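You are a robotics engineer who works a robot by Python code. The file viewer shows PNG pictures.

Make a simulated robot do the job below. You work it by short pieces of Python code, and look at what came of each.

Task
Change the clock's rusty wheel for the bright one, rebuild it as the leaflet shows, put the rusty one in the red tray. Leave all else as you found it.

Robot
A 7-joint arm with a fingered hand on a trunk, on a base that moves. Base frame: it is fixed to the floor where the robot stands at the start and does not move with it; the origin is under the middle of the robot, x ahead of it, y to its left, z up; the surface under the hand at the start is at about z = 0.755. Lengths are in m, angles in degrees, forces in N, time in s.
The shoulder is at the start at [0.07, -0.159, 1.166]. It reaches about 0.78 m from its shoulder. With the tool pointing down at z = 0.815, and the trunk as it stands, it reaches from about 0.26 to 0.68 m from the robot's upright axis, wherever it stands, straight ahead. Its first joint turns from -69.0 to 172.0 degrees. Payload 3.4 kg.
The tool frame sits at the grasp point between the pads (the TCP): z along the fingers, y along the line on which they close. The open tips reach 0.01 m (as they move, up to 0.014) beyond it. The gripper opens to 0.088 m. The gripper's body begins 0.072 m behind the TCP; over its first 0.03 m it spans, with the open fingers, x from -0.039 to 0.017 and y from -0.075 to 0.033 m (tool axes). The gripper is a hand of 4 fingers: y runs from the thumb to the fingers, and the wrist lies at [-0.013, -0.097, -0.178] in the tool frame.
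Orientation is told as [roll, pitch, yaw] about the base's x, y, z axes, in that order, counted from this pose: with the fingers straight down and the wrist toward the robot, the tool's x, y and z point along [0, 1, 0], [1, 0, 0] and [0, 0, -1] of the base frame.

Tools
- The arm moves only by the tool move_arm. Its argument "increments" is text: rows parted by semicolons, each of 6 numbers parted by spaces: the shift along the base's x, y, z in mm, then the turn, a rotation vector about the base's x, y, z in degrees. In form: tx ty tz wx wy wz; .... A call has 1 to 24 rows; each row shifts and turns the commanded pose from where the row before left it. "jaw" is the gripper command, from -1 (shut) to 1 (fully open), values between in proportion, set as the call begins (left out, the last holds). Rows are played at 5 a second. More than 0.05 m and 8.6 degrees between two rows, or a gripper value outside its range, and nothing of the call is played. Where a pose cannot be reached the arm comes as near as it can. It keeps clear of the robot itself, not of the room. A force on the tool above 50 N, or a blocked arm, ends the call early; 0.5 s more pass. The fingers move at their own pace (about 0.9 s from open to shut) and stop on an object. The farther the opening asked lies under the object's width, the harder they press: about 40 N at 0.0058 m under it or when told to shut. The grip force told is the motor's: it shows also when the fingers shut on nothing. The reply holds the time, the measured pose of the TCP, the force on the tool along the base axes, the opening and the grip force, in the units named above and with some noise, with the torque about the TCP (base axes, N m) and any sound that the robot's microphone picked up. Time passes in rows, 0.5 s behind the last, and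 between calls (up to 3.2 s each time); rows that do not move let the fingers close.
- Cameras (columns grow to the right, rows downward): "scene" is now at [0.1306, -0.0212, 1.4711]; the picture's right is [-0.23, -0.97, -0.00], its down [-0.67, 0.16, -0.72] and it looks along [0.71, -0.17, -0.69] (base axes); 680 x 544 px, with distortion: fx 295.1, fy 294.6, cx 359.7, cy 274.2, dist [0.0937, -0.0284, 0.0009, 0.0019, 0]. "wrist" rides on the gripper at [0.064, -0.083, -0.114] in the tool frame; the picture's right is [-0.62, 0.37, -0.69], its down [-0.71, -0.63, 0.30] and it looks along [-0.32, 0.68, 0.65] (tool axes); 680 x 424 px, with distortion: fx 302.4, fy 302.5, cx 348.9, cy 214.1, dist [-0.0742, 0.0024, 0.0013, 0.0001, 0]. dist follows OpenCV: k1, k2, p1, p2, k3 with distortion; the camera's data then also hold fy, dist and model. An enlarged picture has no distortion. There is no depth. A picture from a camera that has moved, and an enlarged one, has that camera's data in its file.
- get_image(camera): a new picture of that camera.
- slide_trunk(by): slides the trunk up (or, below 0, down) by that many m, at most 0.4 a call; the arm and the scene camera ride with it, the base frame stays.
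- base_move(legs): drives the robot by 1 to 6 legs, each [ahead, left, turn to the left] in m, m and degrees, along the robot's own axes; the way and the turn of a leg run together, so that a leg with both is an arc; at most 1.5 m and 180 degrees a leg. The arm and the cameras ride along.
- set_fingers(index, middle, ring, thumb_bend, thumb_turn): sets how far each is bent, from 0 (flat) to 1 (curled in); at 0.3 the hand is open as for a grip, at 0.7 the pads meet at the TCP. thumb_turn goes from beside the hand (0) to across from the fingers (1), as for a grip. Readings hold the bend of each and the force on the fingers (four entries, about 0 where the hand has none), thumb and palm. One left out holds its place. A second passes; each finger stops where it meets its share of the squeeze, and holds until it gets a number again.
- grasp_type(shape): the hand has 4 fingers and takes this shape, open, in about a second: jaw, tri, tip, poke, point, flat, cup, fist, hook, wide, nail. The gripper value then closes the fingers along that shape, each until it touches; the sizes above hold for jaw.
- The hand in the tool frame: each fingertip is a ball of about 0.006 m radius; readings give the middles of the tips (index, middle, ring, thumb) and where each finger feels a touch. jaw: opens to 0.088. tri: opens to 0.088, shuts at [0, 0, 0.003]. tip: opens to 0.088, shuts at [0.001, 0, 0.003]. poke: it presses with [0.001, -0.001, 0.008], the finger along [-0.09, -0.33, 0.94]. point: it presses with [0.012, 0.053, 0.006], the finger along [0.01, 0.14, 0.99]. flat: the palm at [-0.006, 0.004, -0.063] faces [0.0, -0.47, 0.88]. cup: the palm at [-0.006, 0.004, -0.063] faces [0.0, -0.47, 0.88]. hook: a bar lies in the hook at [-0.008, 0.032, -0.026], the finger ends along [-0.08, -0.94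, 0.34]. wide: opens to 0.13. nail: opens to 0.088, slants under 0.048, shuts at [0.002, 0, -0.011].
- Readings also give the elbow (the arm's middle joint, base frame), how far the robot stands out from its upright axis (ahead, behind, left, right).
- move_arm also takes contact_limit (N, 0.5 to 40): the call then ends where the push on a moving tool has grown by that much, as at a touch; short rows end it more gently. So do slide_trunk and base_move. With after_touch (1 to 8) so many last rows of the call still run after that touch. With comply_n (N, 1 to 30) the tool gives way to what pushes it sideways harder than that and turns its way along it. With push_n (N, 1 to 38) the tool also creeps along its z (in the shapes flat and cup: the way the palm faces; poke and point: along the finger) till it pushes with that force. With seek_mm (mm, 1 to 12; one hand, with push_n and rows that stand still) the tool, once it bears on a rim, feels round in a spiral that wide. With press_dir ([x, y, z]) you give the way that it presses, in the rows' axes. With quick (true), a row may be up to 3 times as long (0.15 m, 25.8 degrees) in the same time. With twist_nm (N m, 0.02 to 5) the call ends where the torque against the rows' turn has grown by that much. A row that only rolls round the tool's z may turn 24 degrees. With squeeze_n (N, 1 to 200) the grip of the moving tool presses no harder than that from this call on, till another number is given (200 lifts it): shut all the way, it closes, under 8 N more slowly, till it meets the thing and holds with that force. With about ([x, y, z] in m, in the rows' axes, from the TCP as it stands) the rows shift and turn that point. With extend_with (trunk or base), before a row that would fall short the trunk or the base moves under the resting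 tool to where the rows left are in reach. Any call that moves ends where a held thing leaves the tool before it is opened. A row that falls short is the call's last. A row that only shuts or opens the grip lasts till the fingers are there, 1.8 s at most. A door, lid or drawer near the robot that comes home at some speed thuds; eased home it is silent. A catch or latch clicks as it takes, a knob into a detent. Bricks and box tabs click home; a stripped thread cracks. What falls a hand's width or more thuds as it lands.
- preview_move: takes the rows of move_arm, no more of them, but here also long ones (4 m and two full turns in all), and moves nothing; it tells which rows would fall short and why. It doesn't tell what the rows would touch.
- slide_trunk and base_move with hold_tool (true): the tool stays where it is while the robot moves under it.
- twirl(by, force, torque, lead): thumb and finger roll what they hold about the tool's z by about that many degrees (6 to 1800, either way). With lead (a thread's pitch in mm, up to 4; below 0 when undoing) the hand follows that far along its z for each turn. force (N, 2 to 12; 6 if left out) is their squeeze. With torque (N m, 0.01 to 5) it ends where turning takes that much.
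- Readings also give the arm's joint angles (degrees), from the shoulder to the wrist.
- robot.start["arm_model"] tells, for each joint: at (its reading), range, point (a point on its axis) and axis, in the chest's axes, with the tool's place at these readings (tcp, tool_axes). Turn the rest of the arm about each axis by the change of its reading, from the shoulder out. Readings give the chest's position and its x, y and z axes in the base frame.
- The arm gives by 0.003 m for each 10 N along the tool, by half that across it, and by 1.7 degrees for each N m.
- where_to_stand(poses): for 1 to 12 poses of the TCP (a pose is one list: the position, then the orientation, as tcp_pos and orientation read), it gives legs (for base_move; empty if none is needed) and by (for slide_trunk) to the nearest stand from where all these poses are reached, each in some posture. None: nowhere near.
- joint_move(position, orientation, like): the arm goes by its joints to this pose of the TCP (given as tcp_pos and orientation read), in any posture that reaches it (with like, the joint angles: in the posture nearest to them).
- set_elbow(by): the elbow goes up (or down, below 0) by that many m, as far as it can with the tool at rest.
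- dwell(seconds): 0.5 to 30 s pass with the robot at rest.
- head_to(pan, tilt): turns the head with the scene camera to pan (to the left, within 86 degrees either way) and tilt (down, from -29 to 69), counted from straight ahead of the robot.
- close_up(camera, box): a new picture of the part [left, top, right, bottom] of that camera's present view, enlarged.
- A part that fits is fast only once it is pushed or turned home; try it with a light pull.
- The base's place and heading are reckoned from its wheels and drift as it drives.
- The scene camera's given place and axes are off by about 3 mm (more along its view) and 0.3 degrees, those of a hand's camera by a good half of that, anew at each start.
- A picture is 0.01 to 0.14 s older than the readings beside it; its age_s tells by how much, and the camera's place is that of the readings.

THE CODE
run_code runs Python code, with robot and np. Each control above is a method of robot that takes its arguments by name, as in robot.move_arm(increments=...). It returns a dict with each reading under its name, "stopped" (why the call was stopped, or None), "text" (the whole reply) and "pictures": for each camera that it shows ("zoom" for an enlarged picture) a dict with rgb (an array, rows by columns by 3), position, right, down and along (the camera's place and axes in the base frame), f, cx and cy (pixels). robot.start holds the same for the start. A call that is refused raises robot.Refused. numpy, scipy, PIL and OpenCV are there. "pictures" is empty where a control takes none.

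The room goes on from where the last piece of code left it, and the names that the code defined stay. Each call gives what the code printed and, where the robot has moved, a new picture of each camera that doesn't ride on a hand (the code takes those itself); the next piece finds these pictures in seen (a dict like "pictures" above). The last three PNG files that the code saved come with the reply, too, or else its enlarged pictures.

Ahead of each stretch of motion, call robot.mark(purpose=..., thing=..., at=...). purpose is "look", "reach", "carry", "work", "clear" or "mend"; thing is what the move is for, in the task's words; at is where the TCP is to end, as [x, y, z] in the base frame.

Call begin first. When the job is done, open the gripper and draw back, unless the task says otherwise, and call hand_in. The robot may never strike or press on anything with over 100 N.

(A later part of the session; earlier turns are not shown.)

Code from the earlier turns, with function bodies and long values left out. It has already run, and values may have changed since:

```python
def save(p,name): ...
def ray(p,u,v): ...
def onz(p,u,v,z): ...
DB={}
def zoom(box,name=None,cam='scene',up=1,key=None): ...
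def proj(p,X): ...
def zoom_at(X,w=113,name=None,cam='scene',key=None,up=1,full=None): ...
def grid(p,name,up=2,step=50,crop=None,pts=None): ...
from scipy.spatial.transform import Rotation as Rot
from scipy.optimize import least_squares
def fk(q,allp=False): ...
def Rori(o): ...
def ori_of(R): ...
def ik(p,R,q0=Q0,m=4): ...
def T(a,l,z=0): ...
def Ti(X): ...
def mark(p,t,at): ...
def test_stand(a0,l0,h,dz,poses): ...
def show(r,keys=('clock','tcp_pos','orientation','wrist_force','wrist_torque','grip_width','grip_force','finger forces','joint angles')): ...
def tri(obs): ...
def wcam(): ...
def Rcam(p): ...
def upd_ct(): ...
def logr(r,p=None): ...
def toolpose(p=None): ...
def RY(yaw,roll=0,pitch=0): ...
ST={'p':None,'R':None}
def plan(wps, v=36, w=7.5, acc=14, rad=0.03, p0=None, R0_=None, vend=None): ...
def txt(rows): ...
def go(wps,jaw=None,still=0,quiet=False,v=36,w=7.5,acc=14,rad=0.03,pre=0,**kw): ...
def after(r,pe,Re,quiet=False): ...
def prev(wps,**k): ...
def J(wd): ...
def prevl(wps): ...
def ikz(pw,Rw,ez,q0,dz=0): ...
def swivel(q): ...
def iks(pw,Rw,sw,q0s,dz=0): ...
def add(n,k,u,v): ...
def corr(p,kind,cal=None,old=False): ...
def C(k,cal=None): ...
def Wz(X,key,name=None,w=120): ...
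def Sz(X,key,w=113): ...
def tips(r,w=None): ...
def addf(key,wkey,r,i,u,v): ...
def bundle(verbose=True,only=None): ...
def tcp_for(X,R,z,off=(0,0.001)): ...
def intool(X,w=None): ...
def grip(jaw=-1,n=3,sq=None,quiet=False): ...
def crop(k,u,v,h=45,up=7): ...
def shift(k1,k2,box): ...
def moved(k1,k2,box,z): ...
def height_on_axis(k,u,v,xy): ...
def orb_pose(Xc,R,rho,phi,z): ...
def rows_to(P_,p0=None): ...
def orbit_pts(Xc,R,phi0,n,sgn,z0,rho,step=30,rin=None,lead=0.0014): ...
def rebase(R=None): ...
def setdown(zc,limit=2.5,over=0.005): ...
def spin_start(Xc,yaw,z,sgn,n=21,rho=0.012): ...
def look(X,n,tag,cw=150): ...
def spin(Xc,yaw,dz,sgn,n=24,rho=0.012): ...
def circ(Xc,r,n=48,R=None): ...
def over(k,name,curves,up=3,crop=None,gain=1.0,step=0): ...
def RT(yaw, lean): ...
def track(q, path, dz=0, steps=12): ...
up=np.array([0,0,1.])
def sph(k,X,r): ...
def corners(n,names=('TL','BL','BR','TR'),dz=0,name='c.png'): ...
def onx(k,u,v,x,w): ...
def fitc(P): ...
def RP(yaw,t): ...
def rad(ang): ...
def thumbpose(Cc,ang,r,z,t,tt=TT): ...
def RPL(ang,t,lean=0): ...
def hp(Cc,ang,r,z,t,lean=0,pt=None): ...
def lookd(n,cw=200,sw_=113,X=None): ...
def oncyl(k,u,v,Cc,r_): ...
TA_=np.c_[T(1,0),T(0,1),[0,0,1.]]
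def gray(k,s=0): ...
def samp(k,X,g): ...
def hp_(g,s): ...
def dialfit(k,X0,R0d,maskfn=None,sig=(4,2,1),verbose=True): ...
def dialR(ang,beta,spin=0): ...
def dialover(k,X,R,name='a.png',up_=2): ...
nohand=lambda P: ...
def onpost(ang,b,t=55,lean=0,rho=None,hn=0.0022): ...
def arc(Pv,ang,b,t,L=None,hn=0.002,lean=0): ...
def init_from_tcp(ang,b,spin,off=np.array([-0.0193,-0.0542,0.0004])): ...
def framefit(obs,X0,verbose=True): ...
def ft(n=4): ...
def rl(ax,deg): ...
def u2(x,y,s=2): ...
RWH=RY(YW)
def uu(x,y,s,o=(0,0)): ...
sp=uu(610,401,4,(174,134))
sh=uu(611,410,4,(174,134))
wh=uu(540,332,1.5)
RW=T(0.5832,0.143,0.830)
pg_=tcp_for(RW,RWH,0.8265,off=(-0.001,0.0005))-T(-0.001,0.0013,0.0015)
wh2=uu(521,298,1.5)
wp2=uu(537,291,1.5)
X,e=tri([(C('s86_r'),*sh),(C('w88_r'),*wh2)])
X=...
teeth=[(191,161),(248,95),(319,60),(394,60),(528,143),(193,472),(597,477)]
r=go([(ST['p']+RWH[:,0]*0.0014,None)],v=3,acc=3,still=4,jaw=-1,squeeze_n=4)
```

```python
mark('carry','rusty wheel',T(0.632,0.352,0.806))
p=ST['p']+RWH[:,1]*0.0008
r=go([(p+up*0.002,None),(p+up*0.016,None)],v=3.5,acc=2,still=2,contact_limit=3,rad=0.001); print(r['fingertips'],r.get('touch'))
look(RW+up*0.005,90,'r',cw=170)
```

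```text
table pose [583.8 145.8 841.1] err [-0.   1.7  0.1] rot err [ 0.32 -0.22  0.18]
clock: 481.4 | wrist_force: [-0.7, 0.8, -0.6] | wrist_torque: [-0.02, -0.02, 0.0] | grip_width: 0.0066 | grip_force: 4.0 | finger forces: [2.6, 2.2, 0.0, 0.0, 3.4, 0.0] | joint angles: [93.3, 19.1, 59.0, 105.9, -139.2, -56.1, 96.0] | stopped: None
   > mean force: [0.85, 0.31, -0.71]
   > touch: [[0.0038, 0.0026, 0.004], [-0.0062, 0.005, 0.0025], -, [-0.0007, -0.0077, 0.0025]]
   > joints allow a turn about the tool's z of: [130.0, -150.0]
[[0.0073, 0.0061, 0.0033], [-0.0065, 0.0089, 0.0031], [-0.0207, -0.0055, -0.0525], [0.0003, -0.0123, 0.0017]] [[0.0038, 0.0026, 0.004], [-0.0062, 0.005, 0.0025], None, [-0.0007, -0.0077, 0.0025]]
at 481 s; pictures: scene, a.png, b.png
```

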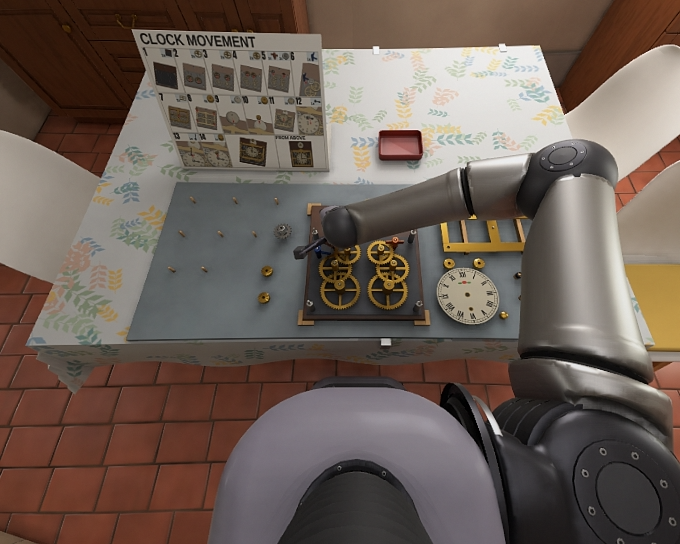

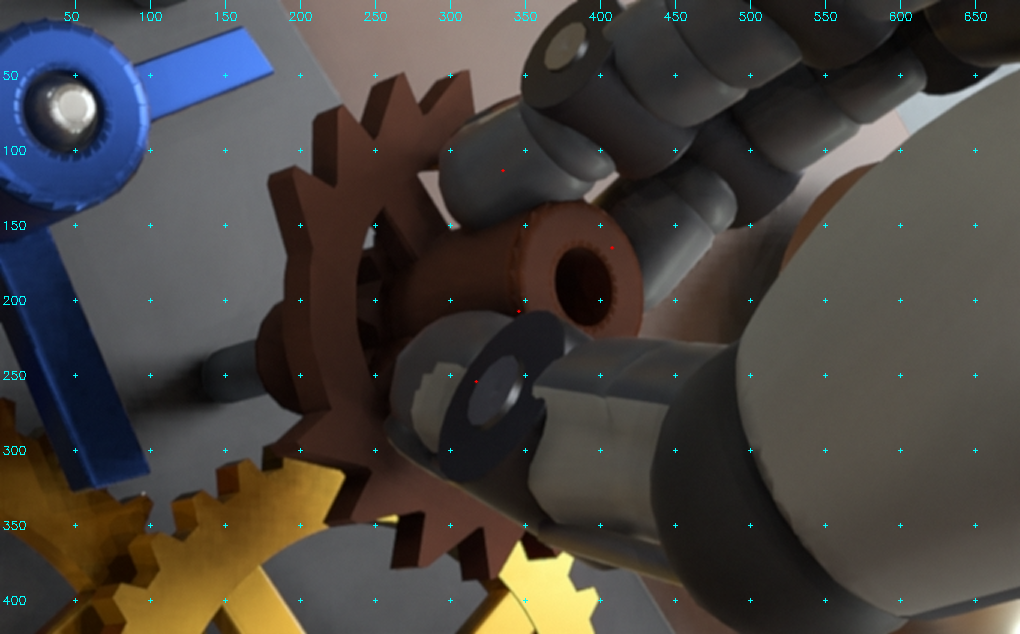

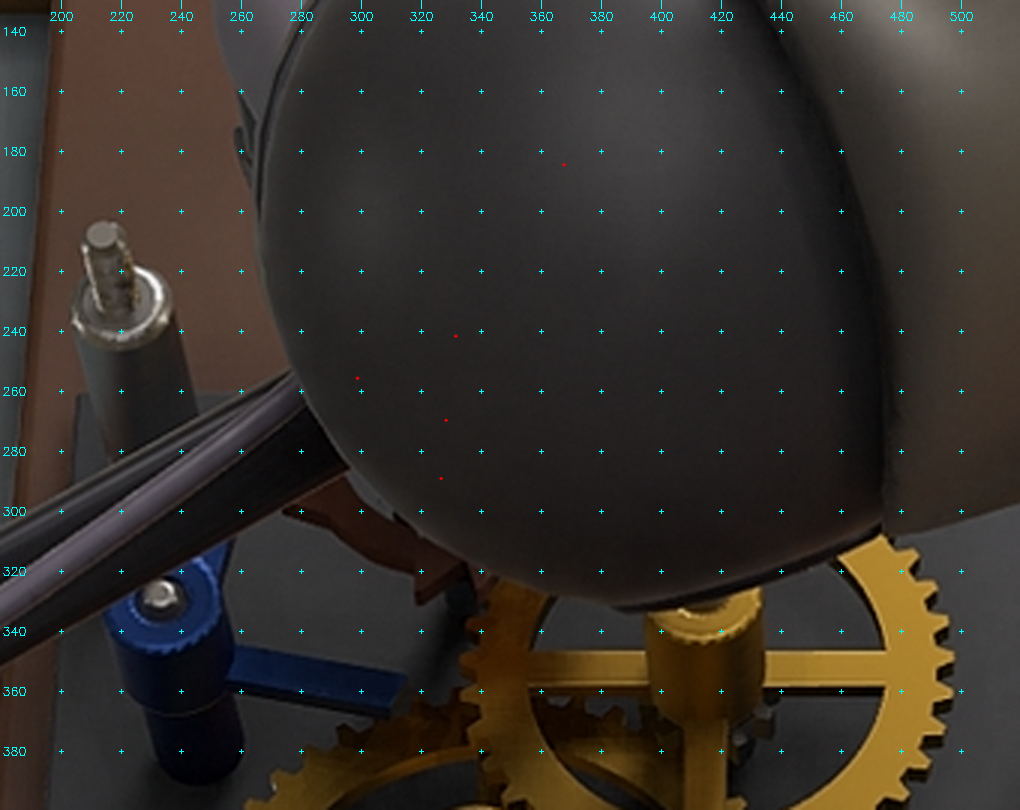

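```python
p=ST['p']+T(0.0005,0,0)
r=go([(p+up*0.042,None)],v=6,acc=3,still=1,contact_limit=3); print(r['fingertips'],r.get('touch'))
look(RW+up*0.025,91,'r',cw=190)
```

```text
table pose [583.4 144.7 883.5] err [-0.9  0.6  0.5] rot err [ 0.14 -0.05  0.13]
clock: 483.7 | wrist_force: [0.5, 0.1, -1.5] | wrist_torque: [0.0, -0.01, 0.02] | grip_width: 0.0073 | grip_force: 4.3 | finger forces: [1.7, 2.2, 0.1, 0.0, 3.7, 0.1] | joint angles: [97.4, 21.0, 61.9, 109.0, -133.9, -58.2, 92.8] | stopped: None
   > touch: [[0.0049, 0.0018, 0.0044], [-0.0064, 0.0053, 0.0032], -, [-0.0011, -0.0082, 0.0024]]
   > joints allow a turn about the tool's z of: [120.0, -40.0]
[[0.0078, 0.0046, 0.0038], [-0.0065, 0.0089, 0.0031], [-0.0207, -0.0055, -0.0525], [0.0003, -0.0123, 0.0017]] [[0.0049, 0.0018, 0.0044], [-0.0064, 0.0053, 0.0032], None, [-0.0011, -0.0082, 0.0024]]
at 484 s; pictures: scene, a.png, b.png
```

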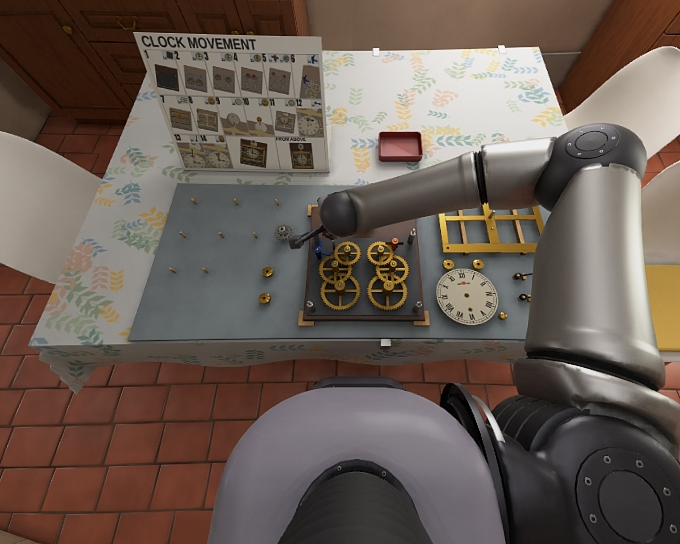

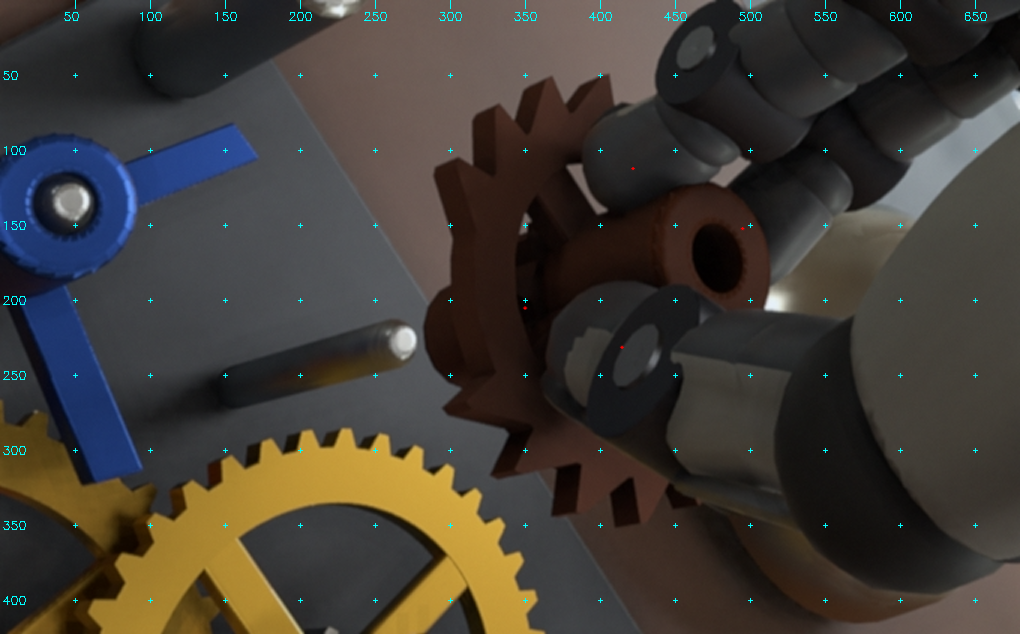

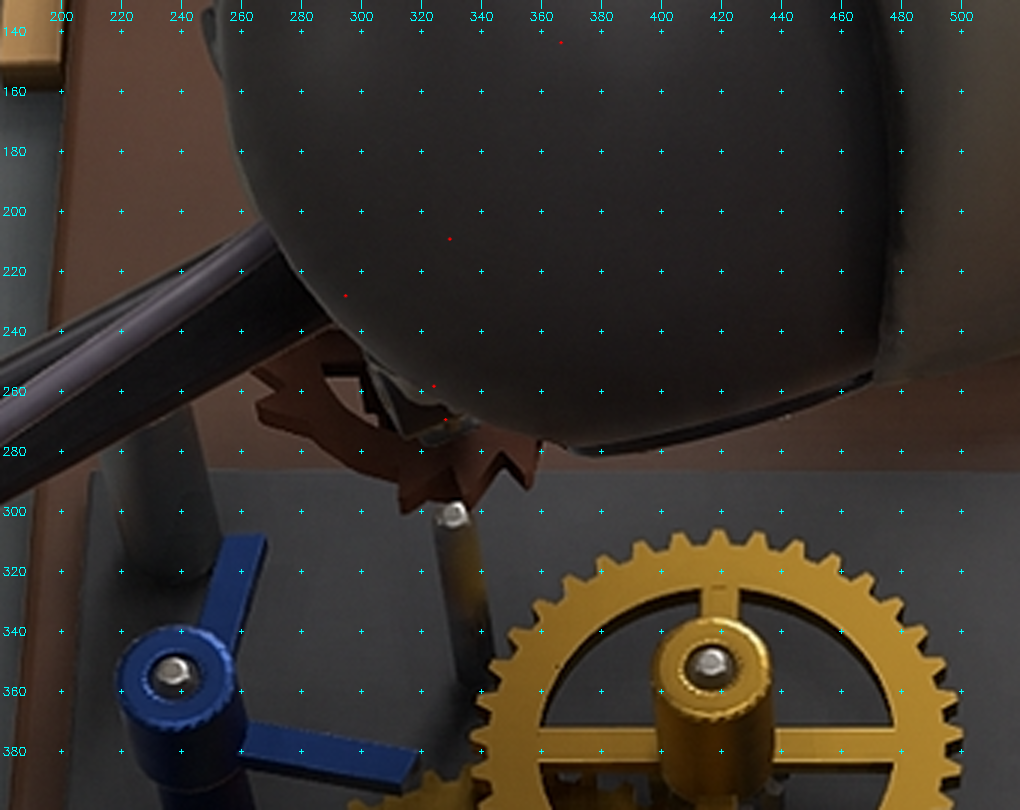

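```python
def wheelzoom(key,name='a.png',gain=1.7,w=130):
    tp,Rt=toolpose(ST['w']); Wz(tp+Rt@np.array([0,-0.001,0.013]),key,w=w+20)
    p=dict(DB[key]); p['rgb']=np.clip(255*(p['rgb']/255.)**(1/gain),0,255).astype(np.uint8); grid(p,name,up=2,step=0)
wheelzoom('w91_w')
```

```text
at 484 s; pictures: a.png
```

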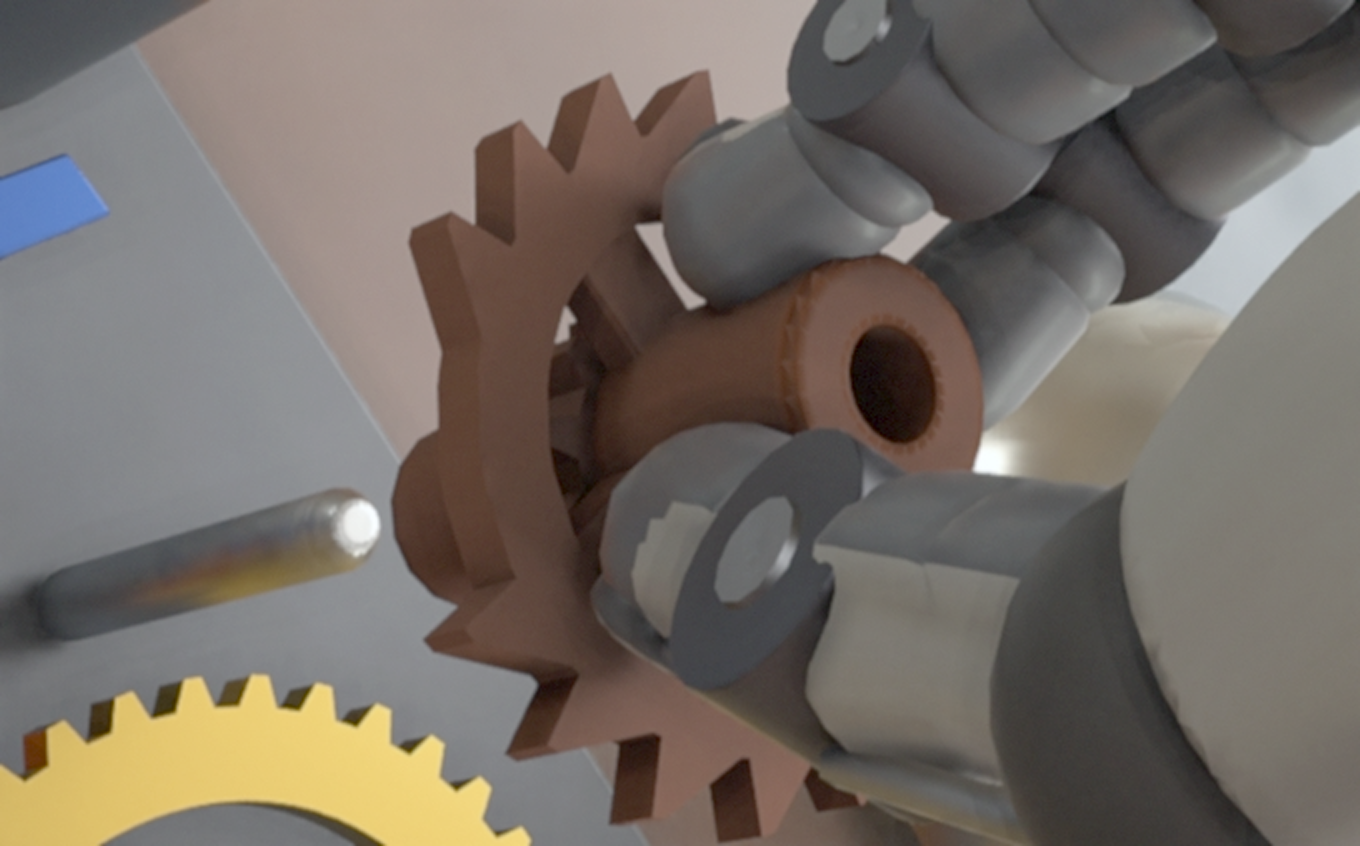

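```python
def wm(th,R=0.023,z=-0.014): return np.array([R*np.sin(np.radians(th)),-R*np.cos(np.radians(th)),z])
WL=0.044
def wheelfit(k,teeth,hub,X0,s=2,H=0.014,verbose=True,w=None,extra=()):
    M=[wm(t,z=-H) for t in teeth]+[np.zeros(3)]+[m for m,_ in extra]; U=[u2(*uv,s) for uv in teeth.values()]+[u2(*hub,s)]+[u2(*uv,s) for _,uv in extra]
    M=np.array(M);U=np.array(U)
    def f(x):
        R=TA_@Rot.from_rotvec(np.radians(x[3:])).as_matrix(); return (proj(C(k),X0+TA_@x[:3]/1000+M@R.T)-U).ravel()
    so=least_squares(f,np.zeros(6)); x=so.x; R=TA_@Rot.from_rotvec(np.radians(x[3:])).as_matrix(); X=X0+TA_@x[:3]/1000
    B=X-R[:,2]*WL
    if verbose: print('hub top',(Ti(X)*1000).round(1),'axis lean(a,l) deg',np.degrees((TA_.T@R[:,2])[:2]).round(2),'spin',x[5].round(1),'bottom',(Ti(B)*1000).round(1),'rms',np.sqrt(np.mean(so.fun**2)).round(2),'| in tool top',intool(X,w),'bottom',intool(B,w))
    return X,R
Xa,Ra=wheelfit('w88_r',{200:(191,161),180:(248,95),160:(319,60),140:(394,60),100:(528,143),260:(193,472),0:(597,477)},(521,298),RW,s=1.5,w=DB['w88'])
Xa,Ra=wheelfit('w87_r',{200:(287,227),180:(334,171),160:(395,141),140:(458,137),120:(517,157),100:(569,199),260:(278,476),280:(328,542),300:(391,584),320:(460,594)},(540,332),RW,s=1.5,w=DB['w87'])
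Xw,Rw=wheelfit('w91_w',{140:(708,71),160:(610,74),180:(521,122),200:(450,213),260:(464,642),280:(548,752),300:(651,819),320:(761,837),340:(860,803)},(893,383),RW+up*0.057)
pt=onz(C('w91_w'),*u2(358,526),0.832); print('pin tip',(Ti(pt)*1000).round(1))
X,e=tri([(C('s91_r'),*uu(454,514,3,(180,130))),(C('w91_w'),*u2(358,526))]); print((Ti(X)*1000).round(1),e)
X,e=tri([(C('w88_r'),*wp2),(C('w91_w'),*u2(358,526))]); print((Ti(X)*1000).round(1),e)
over('w91_w','a.png',[circ(Xw,0.008,R=Rw),circ(Xw,0.0035,R=Rw),circ(Xw-Rw[:,2]*WL,0.008,R=Rw),circ(Xw-Rw[:,2]*0.014,0.023,R=Rw)],up=2,gain=1.7)
```

```text
hub top [590.9 142.6 822.3] axis lean(a,l) deg [-7.32  3.74] spin 5.8 bottom [596.5 139.7 778.8] rms 9.68 | in tool top [-1.97  6.06  3.75] bottom [-6.43 10.69 47.27]
hub top [583.1 142.8 830. ] axis lean(a,l) deg [-0.41  0.23] spin 1.6 bottom [583.4 142.6 786. ] rms 0.64 | in tool top [-4.2  -1.42 24.07] bottom [-4.62 -1.25 68.07]
hub top [582.6 142.8 887.1] axis lean(a,l) deg [1.7  0.16] spin 3.0 bottom [581.3 142.7 843.1] rms 1.14 | in tool top [-1.58 -1.31 -3.54] bottom [-1.46 -2.65 40.44]
pin tip [582.1 143.2 832. ]
[581.6 143.6 833.4] [np.float64(0.31), np.float64(0.31)]
[578.7 145.4 838. ] [np.float64(0.66), np.float64(0.66)]
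at 484 s; pictures: a.png
```

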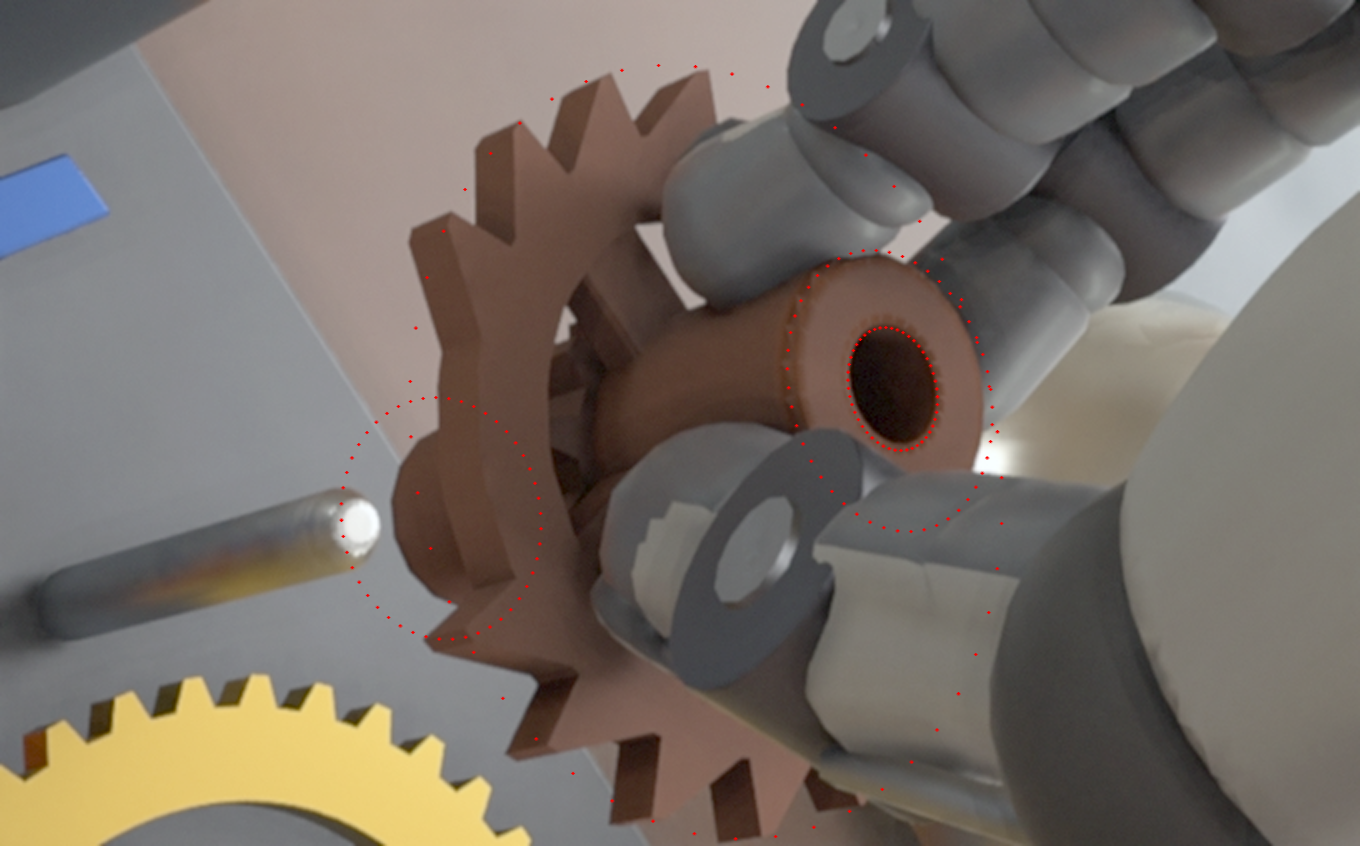

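```python
def onv(k,uv,Xc):
    o,d=ray(C(k),*uv); t=((Xc[:2]-o[:2])@d[:2])/(d[:2]@d[:2]); return o+t*d
print('pin foot',(Ti(onv('w91_w',u2(72,601),pt))*1000).round(1))
print('pin foot scene',(Ti(onv('s91_r',uu(476,676,3,(180,130)),onz(C('s91_r'),*uu(454,514,3,(180,130)),0.832)))*1000).round(1))
for z in (0.785,0.789,0.791):
    print(z,'p6',(Ti(onz(C('s86_b'),*uu(143,510,4,(159,144)),z))*1000).round(1))
print('p6 foot',(Ti(onz(C('s86_b'),*uu(207,619,4,(159,144)),0.768))*1000).round(1))
for z in (0.807,0.811): print('bright',(Ti(onz(C('s86_b'),*uu(803,408,4,(159,144)),z))*1000).round(1))
print('rusty pin by same scene pose',(Ti(onz(C('s86_r'),*sp,0.832))*1000).round(1))
over('w91_w','a.png',[circ(Xw-Rw[:,2]*0.042,0.006,R=Rw),circ(Xw-Rw[:,2]*0.04,0.007,R=Rw),circ(pt-up*0.043,0.00275),circ(pt-up*0.002,0.00275)],up=2,gain=1.7)
for yaw in (35,45):
  for z in (0.86,0.835,0.805):
    qq,e,el=iks(T(.632,.352,z),RY(yaw),65,[np.array([74,-22,69,45,-130,-51,76.])]); print(yaw,z,qq.round(0),round(e,1))
```

```text
pin foot [582.1 143.3 789.6]
pin foot scene [582.7 144.2 788. ]
0.785 p6 [631.8 351.6 785. ]
0.789 p6 [629.3 350.  789. ]
0.791 p6 [628.  349.1 791. ]
p6 foot [628.6 349.8 768. ]
bright [630.3 275.8 807. ]
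bright [627.8 274.5 811. ]
rusty pin by same scene pose [582.8 143.8 832. ]
35 0.86 [  88.  -20.   61.   52. -105.  -39.   54.] 0.0
35 0.835 [  85.  -21.   59.   48. -106.  -37.   53.] 0.0
35 0.805 [  78.  -22.   61.   43. -111.  -36.   52.] 1.4
45 0.86 [ 88. -18.  61.  51. -96. -34.  37.] 0.0
45 0.835 [ 85. -20.  59.  48. -96. -32.  36.] 0.0
45 0.805 [ 79. -22.  57.  41. -96. -30.  33.] 0.3
at 484 s; pictures: a.png
```

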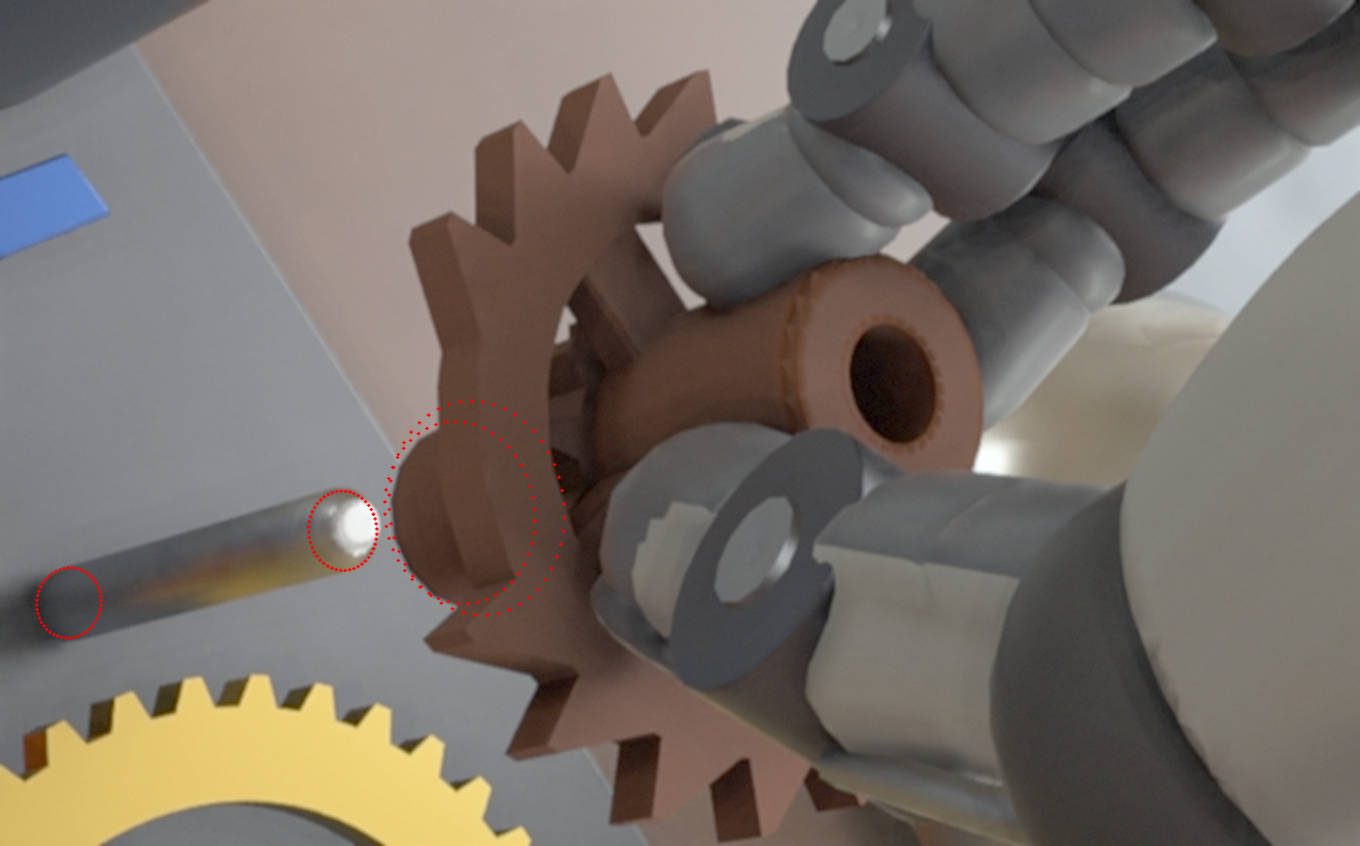

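```python
WL=0.042
tp,Rt=toolpose(ST['w']); WIN=(Rt.T@(Xw-tp),Rt.T@Rw); RUSTY_IN=WIN
P6=T(0.6287,0.3496,0.790)
def wheel_tcp(Xb,R,win=None):
    win=win or WIN; b=win[0]-win[1][:,2]*WL; return Xb-R@b
R6=RY(55); p6a=wheel_tcp(P6+up*0.010,R6)
wps=[(ST['p']+up*0.017,None),(T(0.612,0.26,0.90),RY(35)),(p6a+up*0.03,R6),(p6a,R6)]
t=prevl(wps+[(p6a-up*0.033,None)]); print(t)
if t.startswith('every'):
    r=go(wps,v=26,acc=10,still=1,rad=0.012); print(r['fingertips'],r.get('touch'),r['chest position'])
    wheelzoom('w92_w'); Sz(P6,'s92_p'); u,v=proj(C('s92_p'),P6)[0]; grid(DB['s92_p'],'b.png',up=4,step=20,crop=(int(u)-120,int(v)-130,int(u)+120,int(v)+70))
```

```text
every row is in reach
table pose [628.9 354.8 838.6] err [-0.1  2.2  0.1] rot err [-0.12 -0.21  0.06]
clock: 486.8 | wrist_force: [-0.4, -0.5, -0.4] | wrist_torque: [-0.02, 0.01, 0.02] | grip_width: 0.0065 | grip_force: 4.2 | finger forces: [1.6, 2.2, 0.1, 0.0, 3.6, 0.1] | joint angles: [79.7, -17.3, 68.9, 45.3, -93.7, -33.8, 14.3] | stopped: None
   > touch: [[0.0044, 0.0014, 0.0041], [-0.0072, 0.004, 0.0028], -, [-0.0004, -0.0083, 0.0026]]
   > joints allow a turn about the tool's z of: [30.0, 0.0]
[[0.0078, 0.0046, 0.0038], [-0.0076, 0.0092, 0.0029], [-0.0207, -0.0055, -0.0525], [0.0017, -0.0126, 0.0021]] [[0.0044, 0.0014, 0.0041], [-0.0072, 0.004, 0.0028], None, [-0.0004, -0.0083, 0.0026]] [0.1254, 0.0628, 1.1702]
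at 487 s; pictures: scene, a.png, b.png
```

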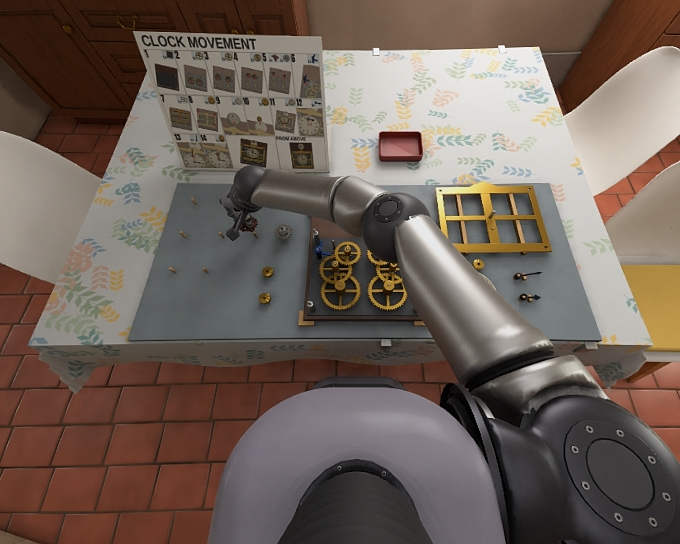

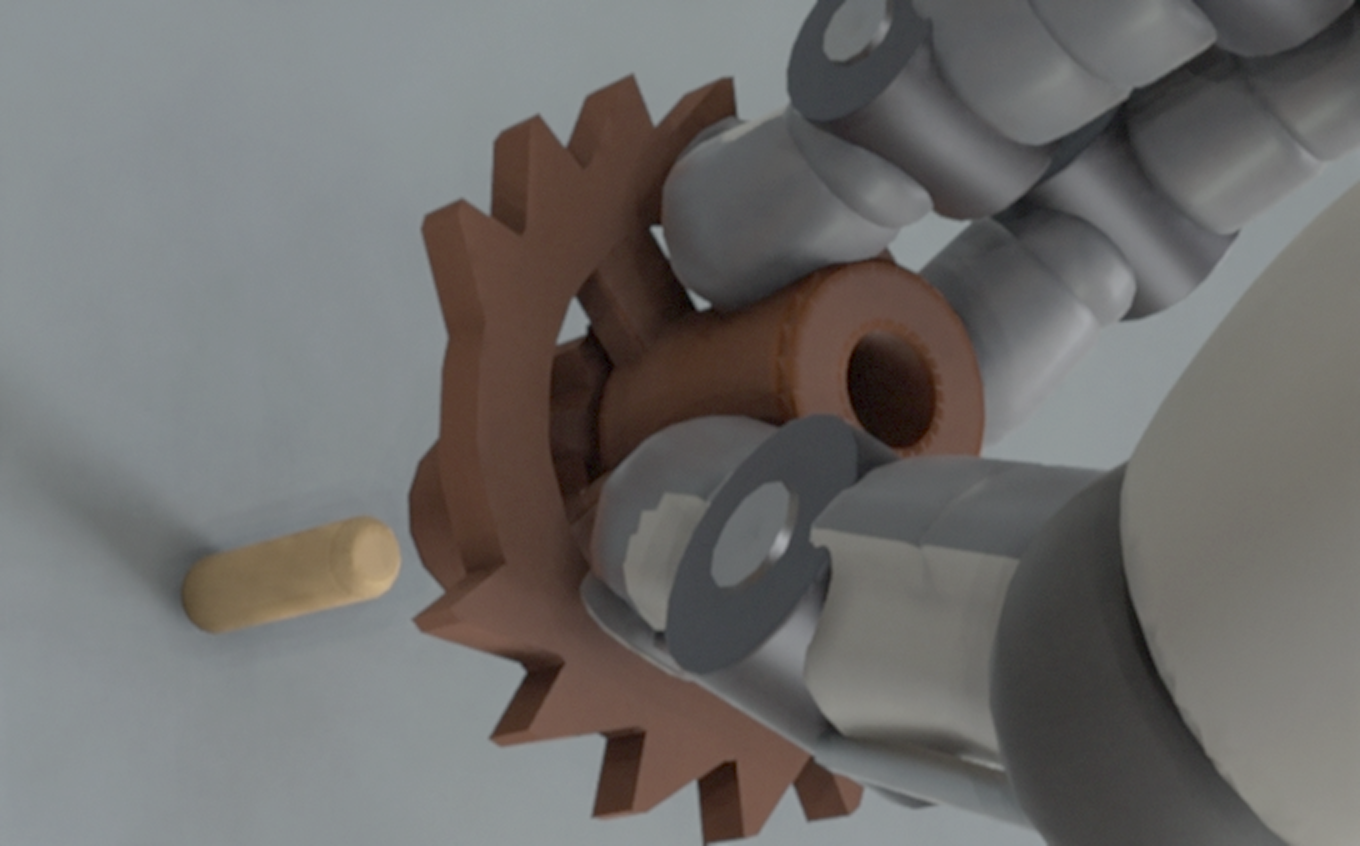

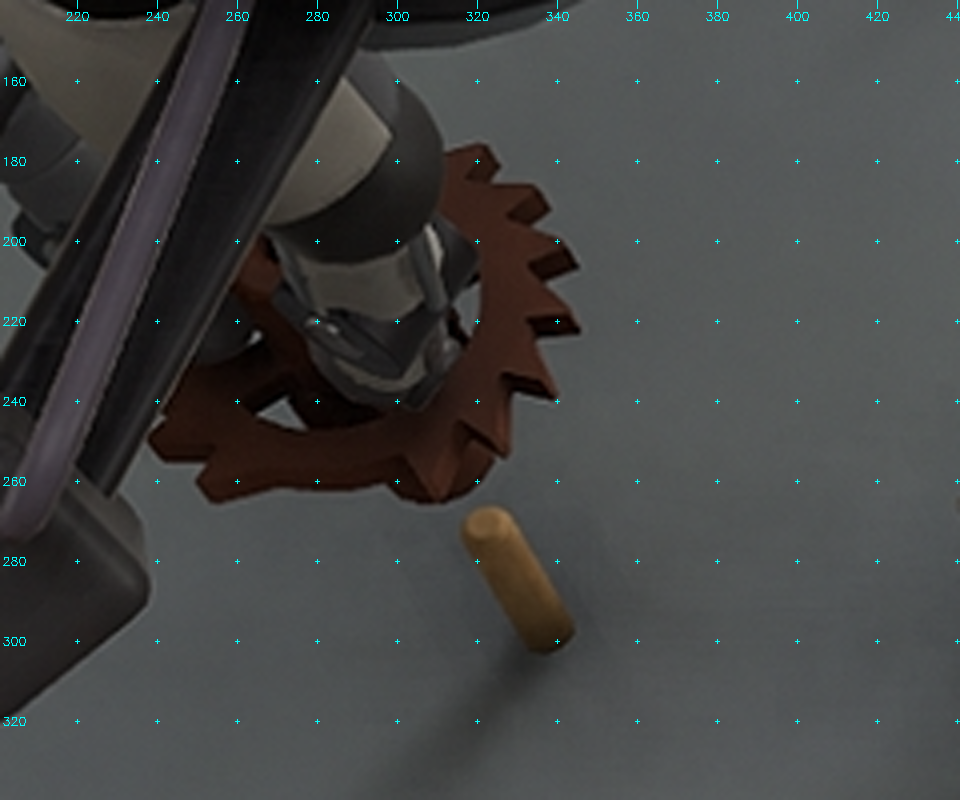

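```python
DB['w92']=ST['w']
tp,Rt=toolpose(ST['w'])
Xw,Rw=wheelfit('w92_w',{140:(733,78),160:(633,75),180:(539,116),200:(462,200),260:(455,618),280:(531,738),300:(636,812),320:(756,834),340:(858,808)},(891,390),tp+up*0.004)
ptw=u2(373,555); u,v=proj(C('s92_p'),P6)[0]; o=(int(u)-120,int(v)-130); pts_=uu(486,523,4,o)
X,e=tri([(C('s92_p'),*pts_),(C('w92_w'),*ptw)]); print('tri',(Ti(X)*1000).round(1),e)
for z in (0.788,0.790,0.792): 
    a=onz(C('w92_w'),*ptw,z); print(z,(Ti(a)*1000).round(1),'foot',(Ti(onv('w92_w',u2(215,594),a))*1000).round(1),'scene',(Ti(onz(C('s92_p'),*pts_,z))*1000).round(1))
B=Xw-Rw[:,2]*WL
over('w92_w','a.png',[circ(B,0.006,R=Rw),circ(Xw,0.0033,R=Rw),circ(Xw-Rw[:,2]*0.014,0.023,R=Rw)],up=2,gain=1.7)
over('s92_p','b.png',[circ(B,0.006,R=Rw),circ(Xw-Rw[:,2]*0.014,0.023,R=Rw),circ(onz(C('w92_w'),*ptw,0.79),0.002)],up=4,gain=1.7,crop=(o[0],o[1],o[0]+240,o[1]+200))
```

```text
hub top [629.8 352.8 841.5] axis lean(a,l) deg [-2.44  1.02] spin 39.6 bottom [631.6 352.1 799.6] rms 1.17 | in tool top [-1.87 -1.06 -2.98] bottom [-3.6  -0.69 38.98]
tri [630.6 350.7 786.8] [np.float64(0.1), np.float64(0.1)]
0.788 [629.7 350.5 788. ] foot [629.7 350.4 766.4] scene [629.9 350.2 788. ]
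0.79 [628.4 350.2 790. ] foot [628.4 350.1 768.7] scene [628.7 349.4 790. ]
0.792 [627.2 349.8 792. ] foot [627.2 349.8 771. ] scene [627.4 348.6 792. ]
at 487 s; pictures: a.png, b.png
```

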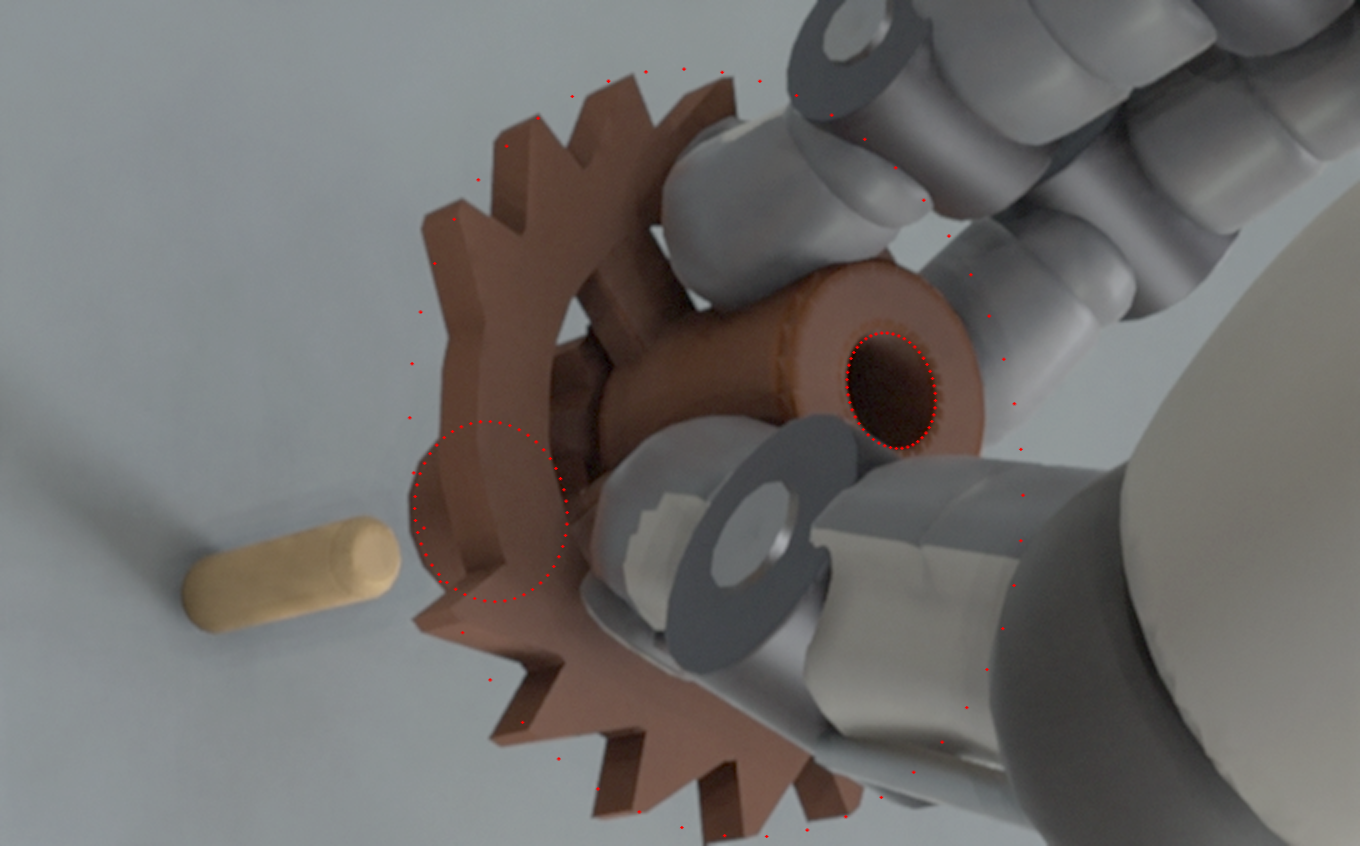

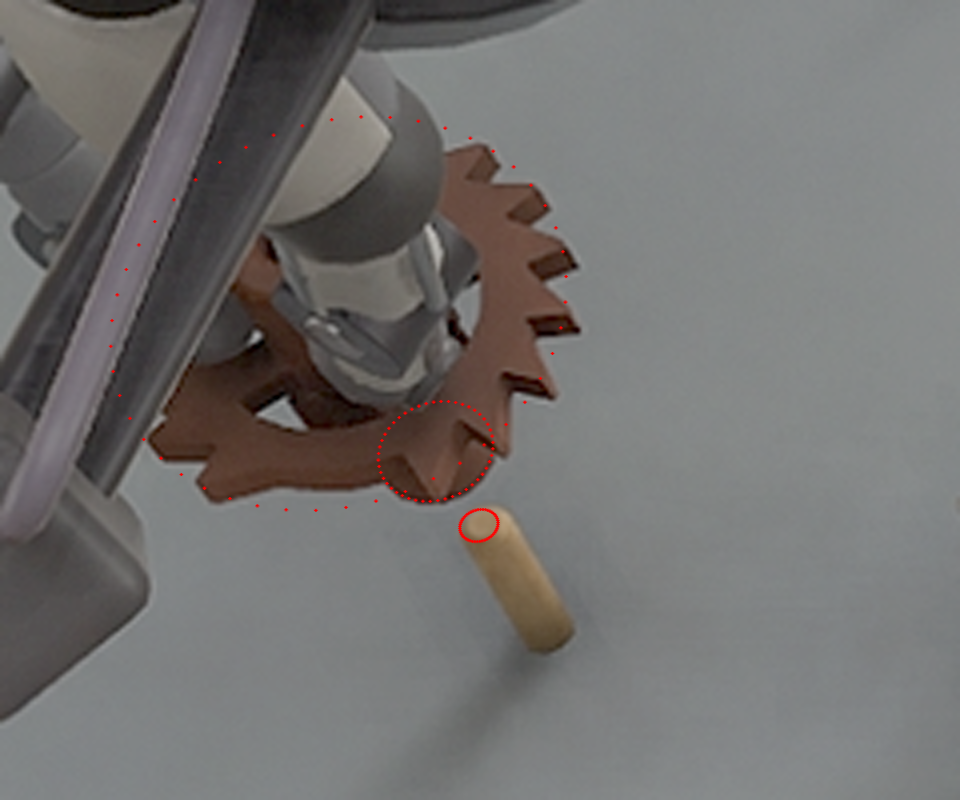

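```python
def align(Xw,Rw,Xp,dz,spin=None,frac=1.0):
    tp,Rt=toolpose(ST['w']); B=Xw-Rw[:,2]*WL; n=Rw[:,2]; ax=np.cross(n,up); Q=Rot.from_rotvec(ax*frac).as_matrix()
    if spin is not None: Q=rl(up,spin)@Q
    tpn=Xp+up*dz+Q@(tp-B); return ST['p']+(tpn-tp), Q@ST['R']
P6=T(0.6293,0.3504,0.7887)
pa,Ra=align(Xw,Rw,P6,0.003)
r=go([(pa+up*0.002,Ra),(pa-up*0.010,Ra)],v=3,acc=3,w=1.5,still=1,contact_limit=1.5,rad=0.001); print(r['fingertips'],r.get('touch'))
wheelzoom('w93_w'); DB['w93']=ST['w']; Sz(P6,'s93_p'); u,v=proj(C('s93_p'),P6)[0]; grid(DB['s93_p'],'b.png',up=4,step=20,crop=(int(u)-120,int(v)-130,int(u)+120,int(v)+70))
```

```text
table pose [627.5 351.7 828.3] err [-0.9  1.5  7.7] rot err [ 0.08 -0.29  0.12]
clock: 488.6 | wrist_force: [0.3, 0.4, -0.1] | wrist_torque: [0.02, 0.04, 0.03] | grip_width: 0.0078 | grip_force: 3.9 | finger forces: [2.3, 2.9, 0.1, 0.0, 4.3, 0.1] | joint angles: [77.1, -17.4, 70.5, 42.1, -89.8, -33.8, 8.6] | stopped: stopped in row 7: the force on the tool changed by as much as was asked; the commanded pose now lies on the row's line, as far along as the tool got
   > touch: [[0.0039, 0.0026, 0.0041], [-0.0067, 0.0035, 0.0029], -, [-0.0015, -0.0077, 0.0022]]
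   > joints allow a turn about the tool's z of: [0.0, 0.0]
   > stopped in row 7: the force on the tool changed by as much as was asked; the commanded pose now lies on the row's line, as far along as the tool got
[[0.0073, 0.0046, 0.0041], [-0.008, 0.0076, 0.0035], [-0.0207, -0.0055, -0.0525], [-0.0003, -0.0133, 0.0014]] [[0.0039, 0.0026, 0.0041], [-0.0067, 0.0035, 0.0029], None, [-0.0015, -0.0077, 0.0022]]
at 489 s; pictures: scene, a.png, b.png
```

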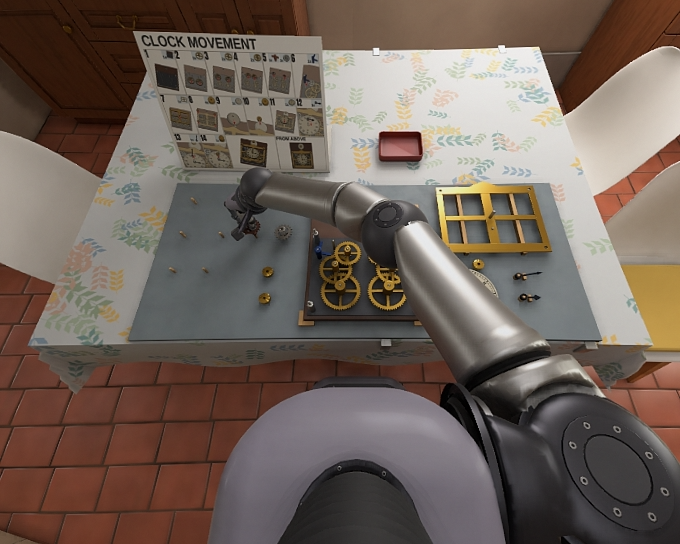

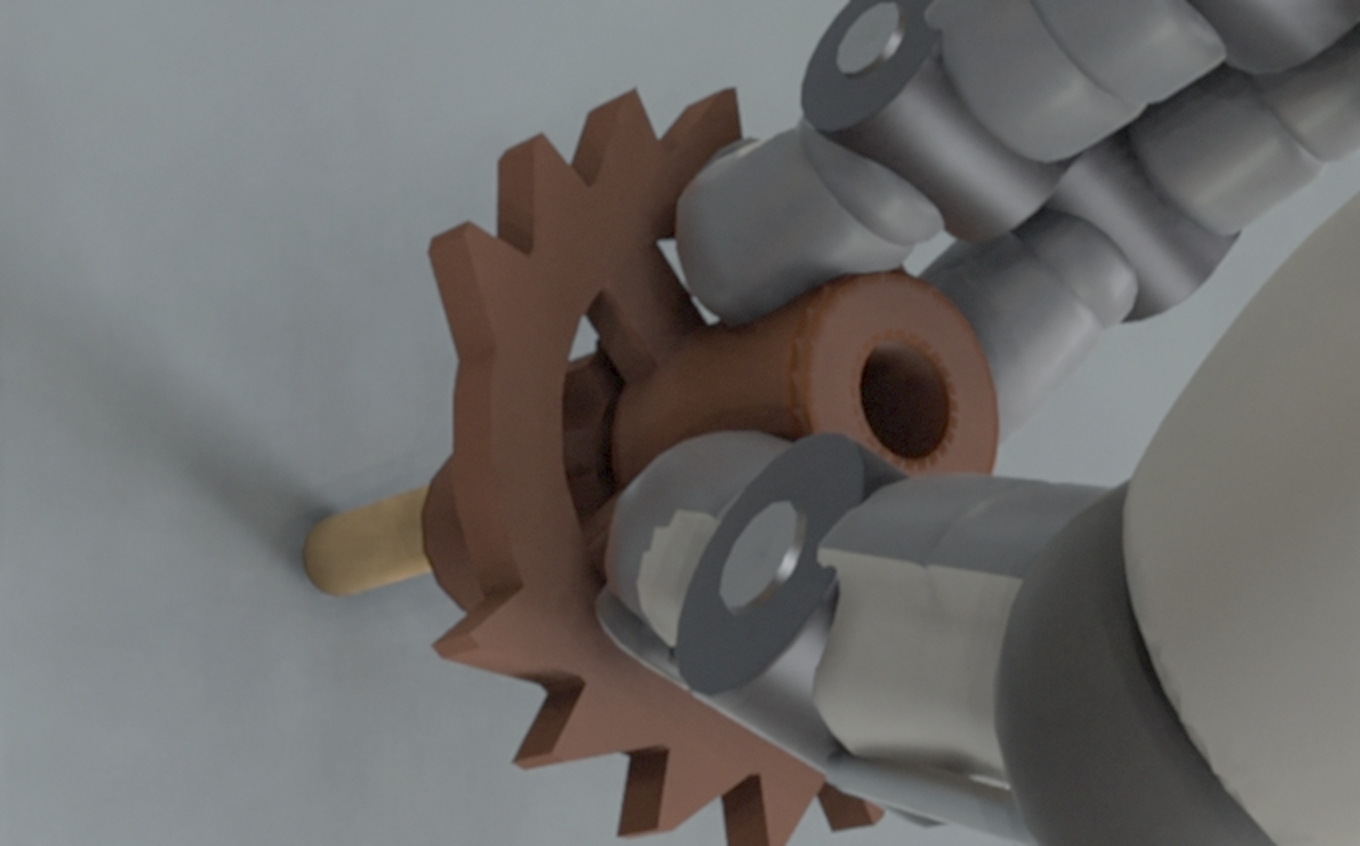

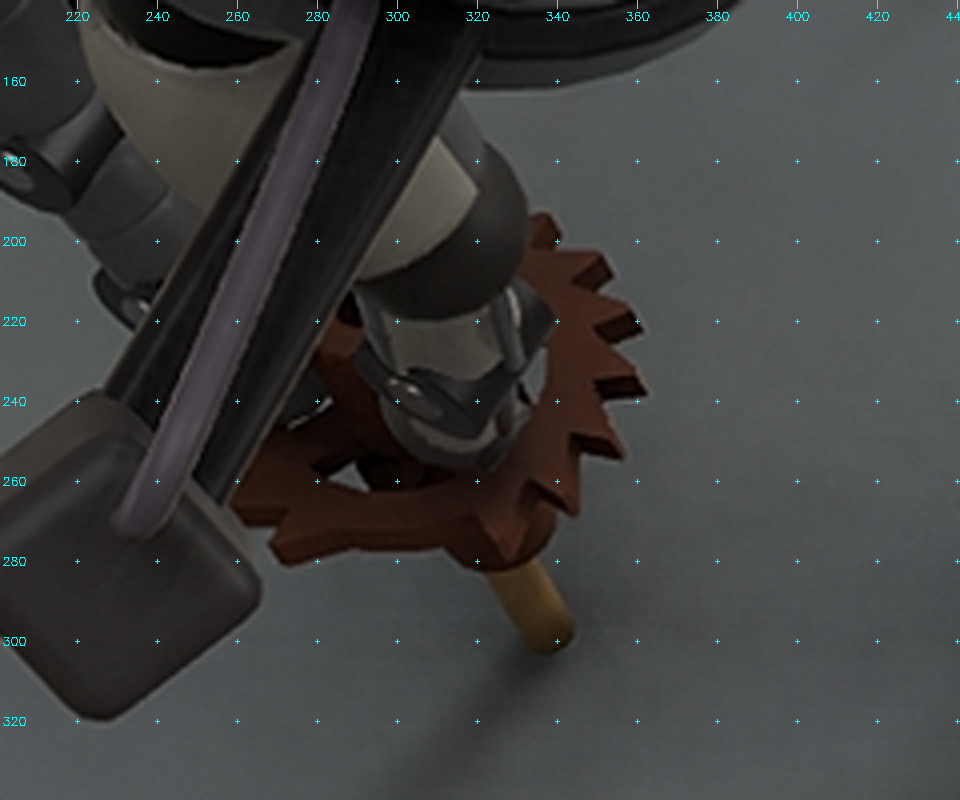

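```python
tp,Rt=toolpose(ST['w'])
Xw,Rw=wheelfit('w93_w',{140:(735,88),160:(636,90),180:(543,135),200:(468,222),260:(472,650),280:(554,763),300:(659,830)},(905,400),tp+up*0.004)
B=Xw-Rw[:,2]*WL
for z in (0.767,0.768,0.769):
    f=onz(C('w93_w'),*u2(338,557),z); print(z,'foot',(Ti(f)*1000).round(1))
over('w93_w','a.png',[circ(B,0.006,R=Rw),circ(B,0.0033,R=Rw),circ(Xw,0.0033,R=Rw),circ(f,0.0028),circ(f+up*0.0205,0.0028)],up=2,gain=1.7)
```

```text
hub top [628.7 348.7 832.3] axis lean(a,l) deg [0.7  0.35] spin 41.0 bottom [628.1 348.4 790.3] rms 1.42 | in tool top [-2.49 -1.83 -4.1 ] bottom [-4.02 -2.11 37.87]
0.767 foot [629.5 350.2 767. ]
0.768 foot [628.9 350.  768. ]
0.769 foot [628.3 349.8 769. ]
at 489 s; pictures: a.png
```

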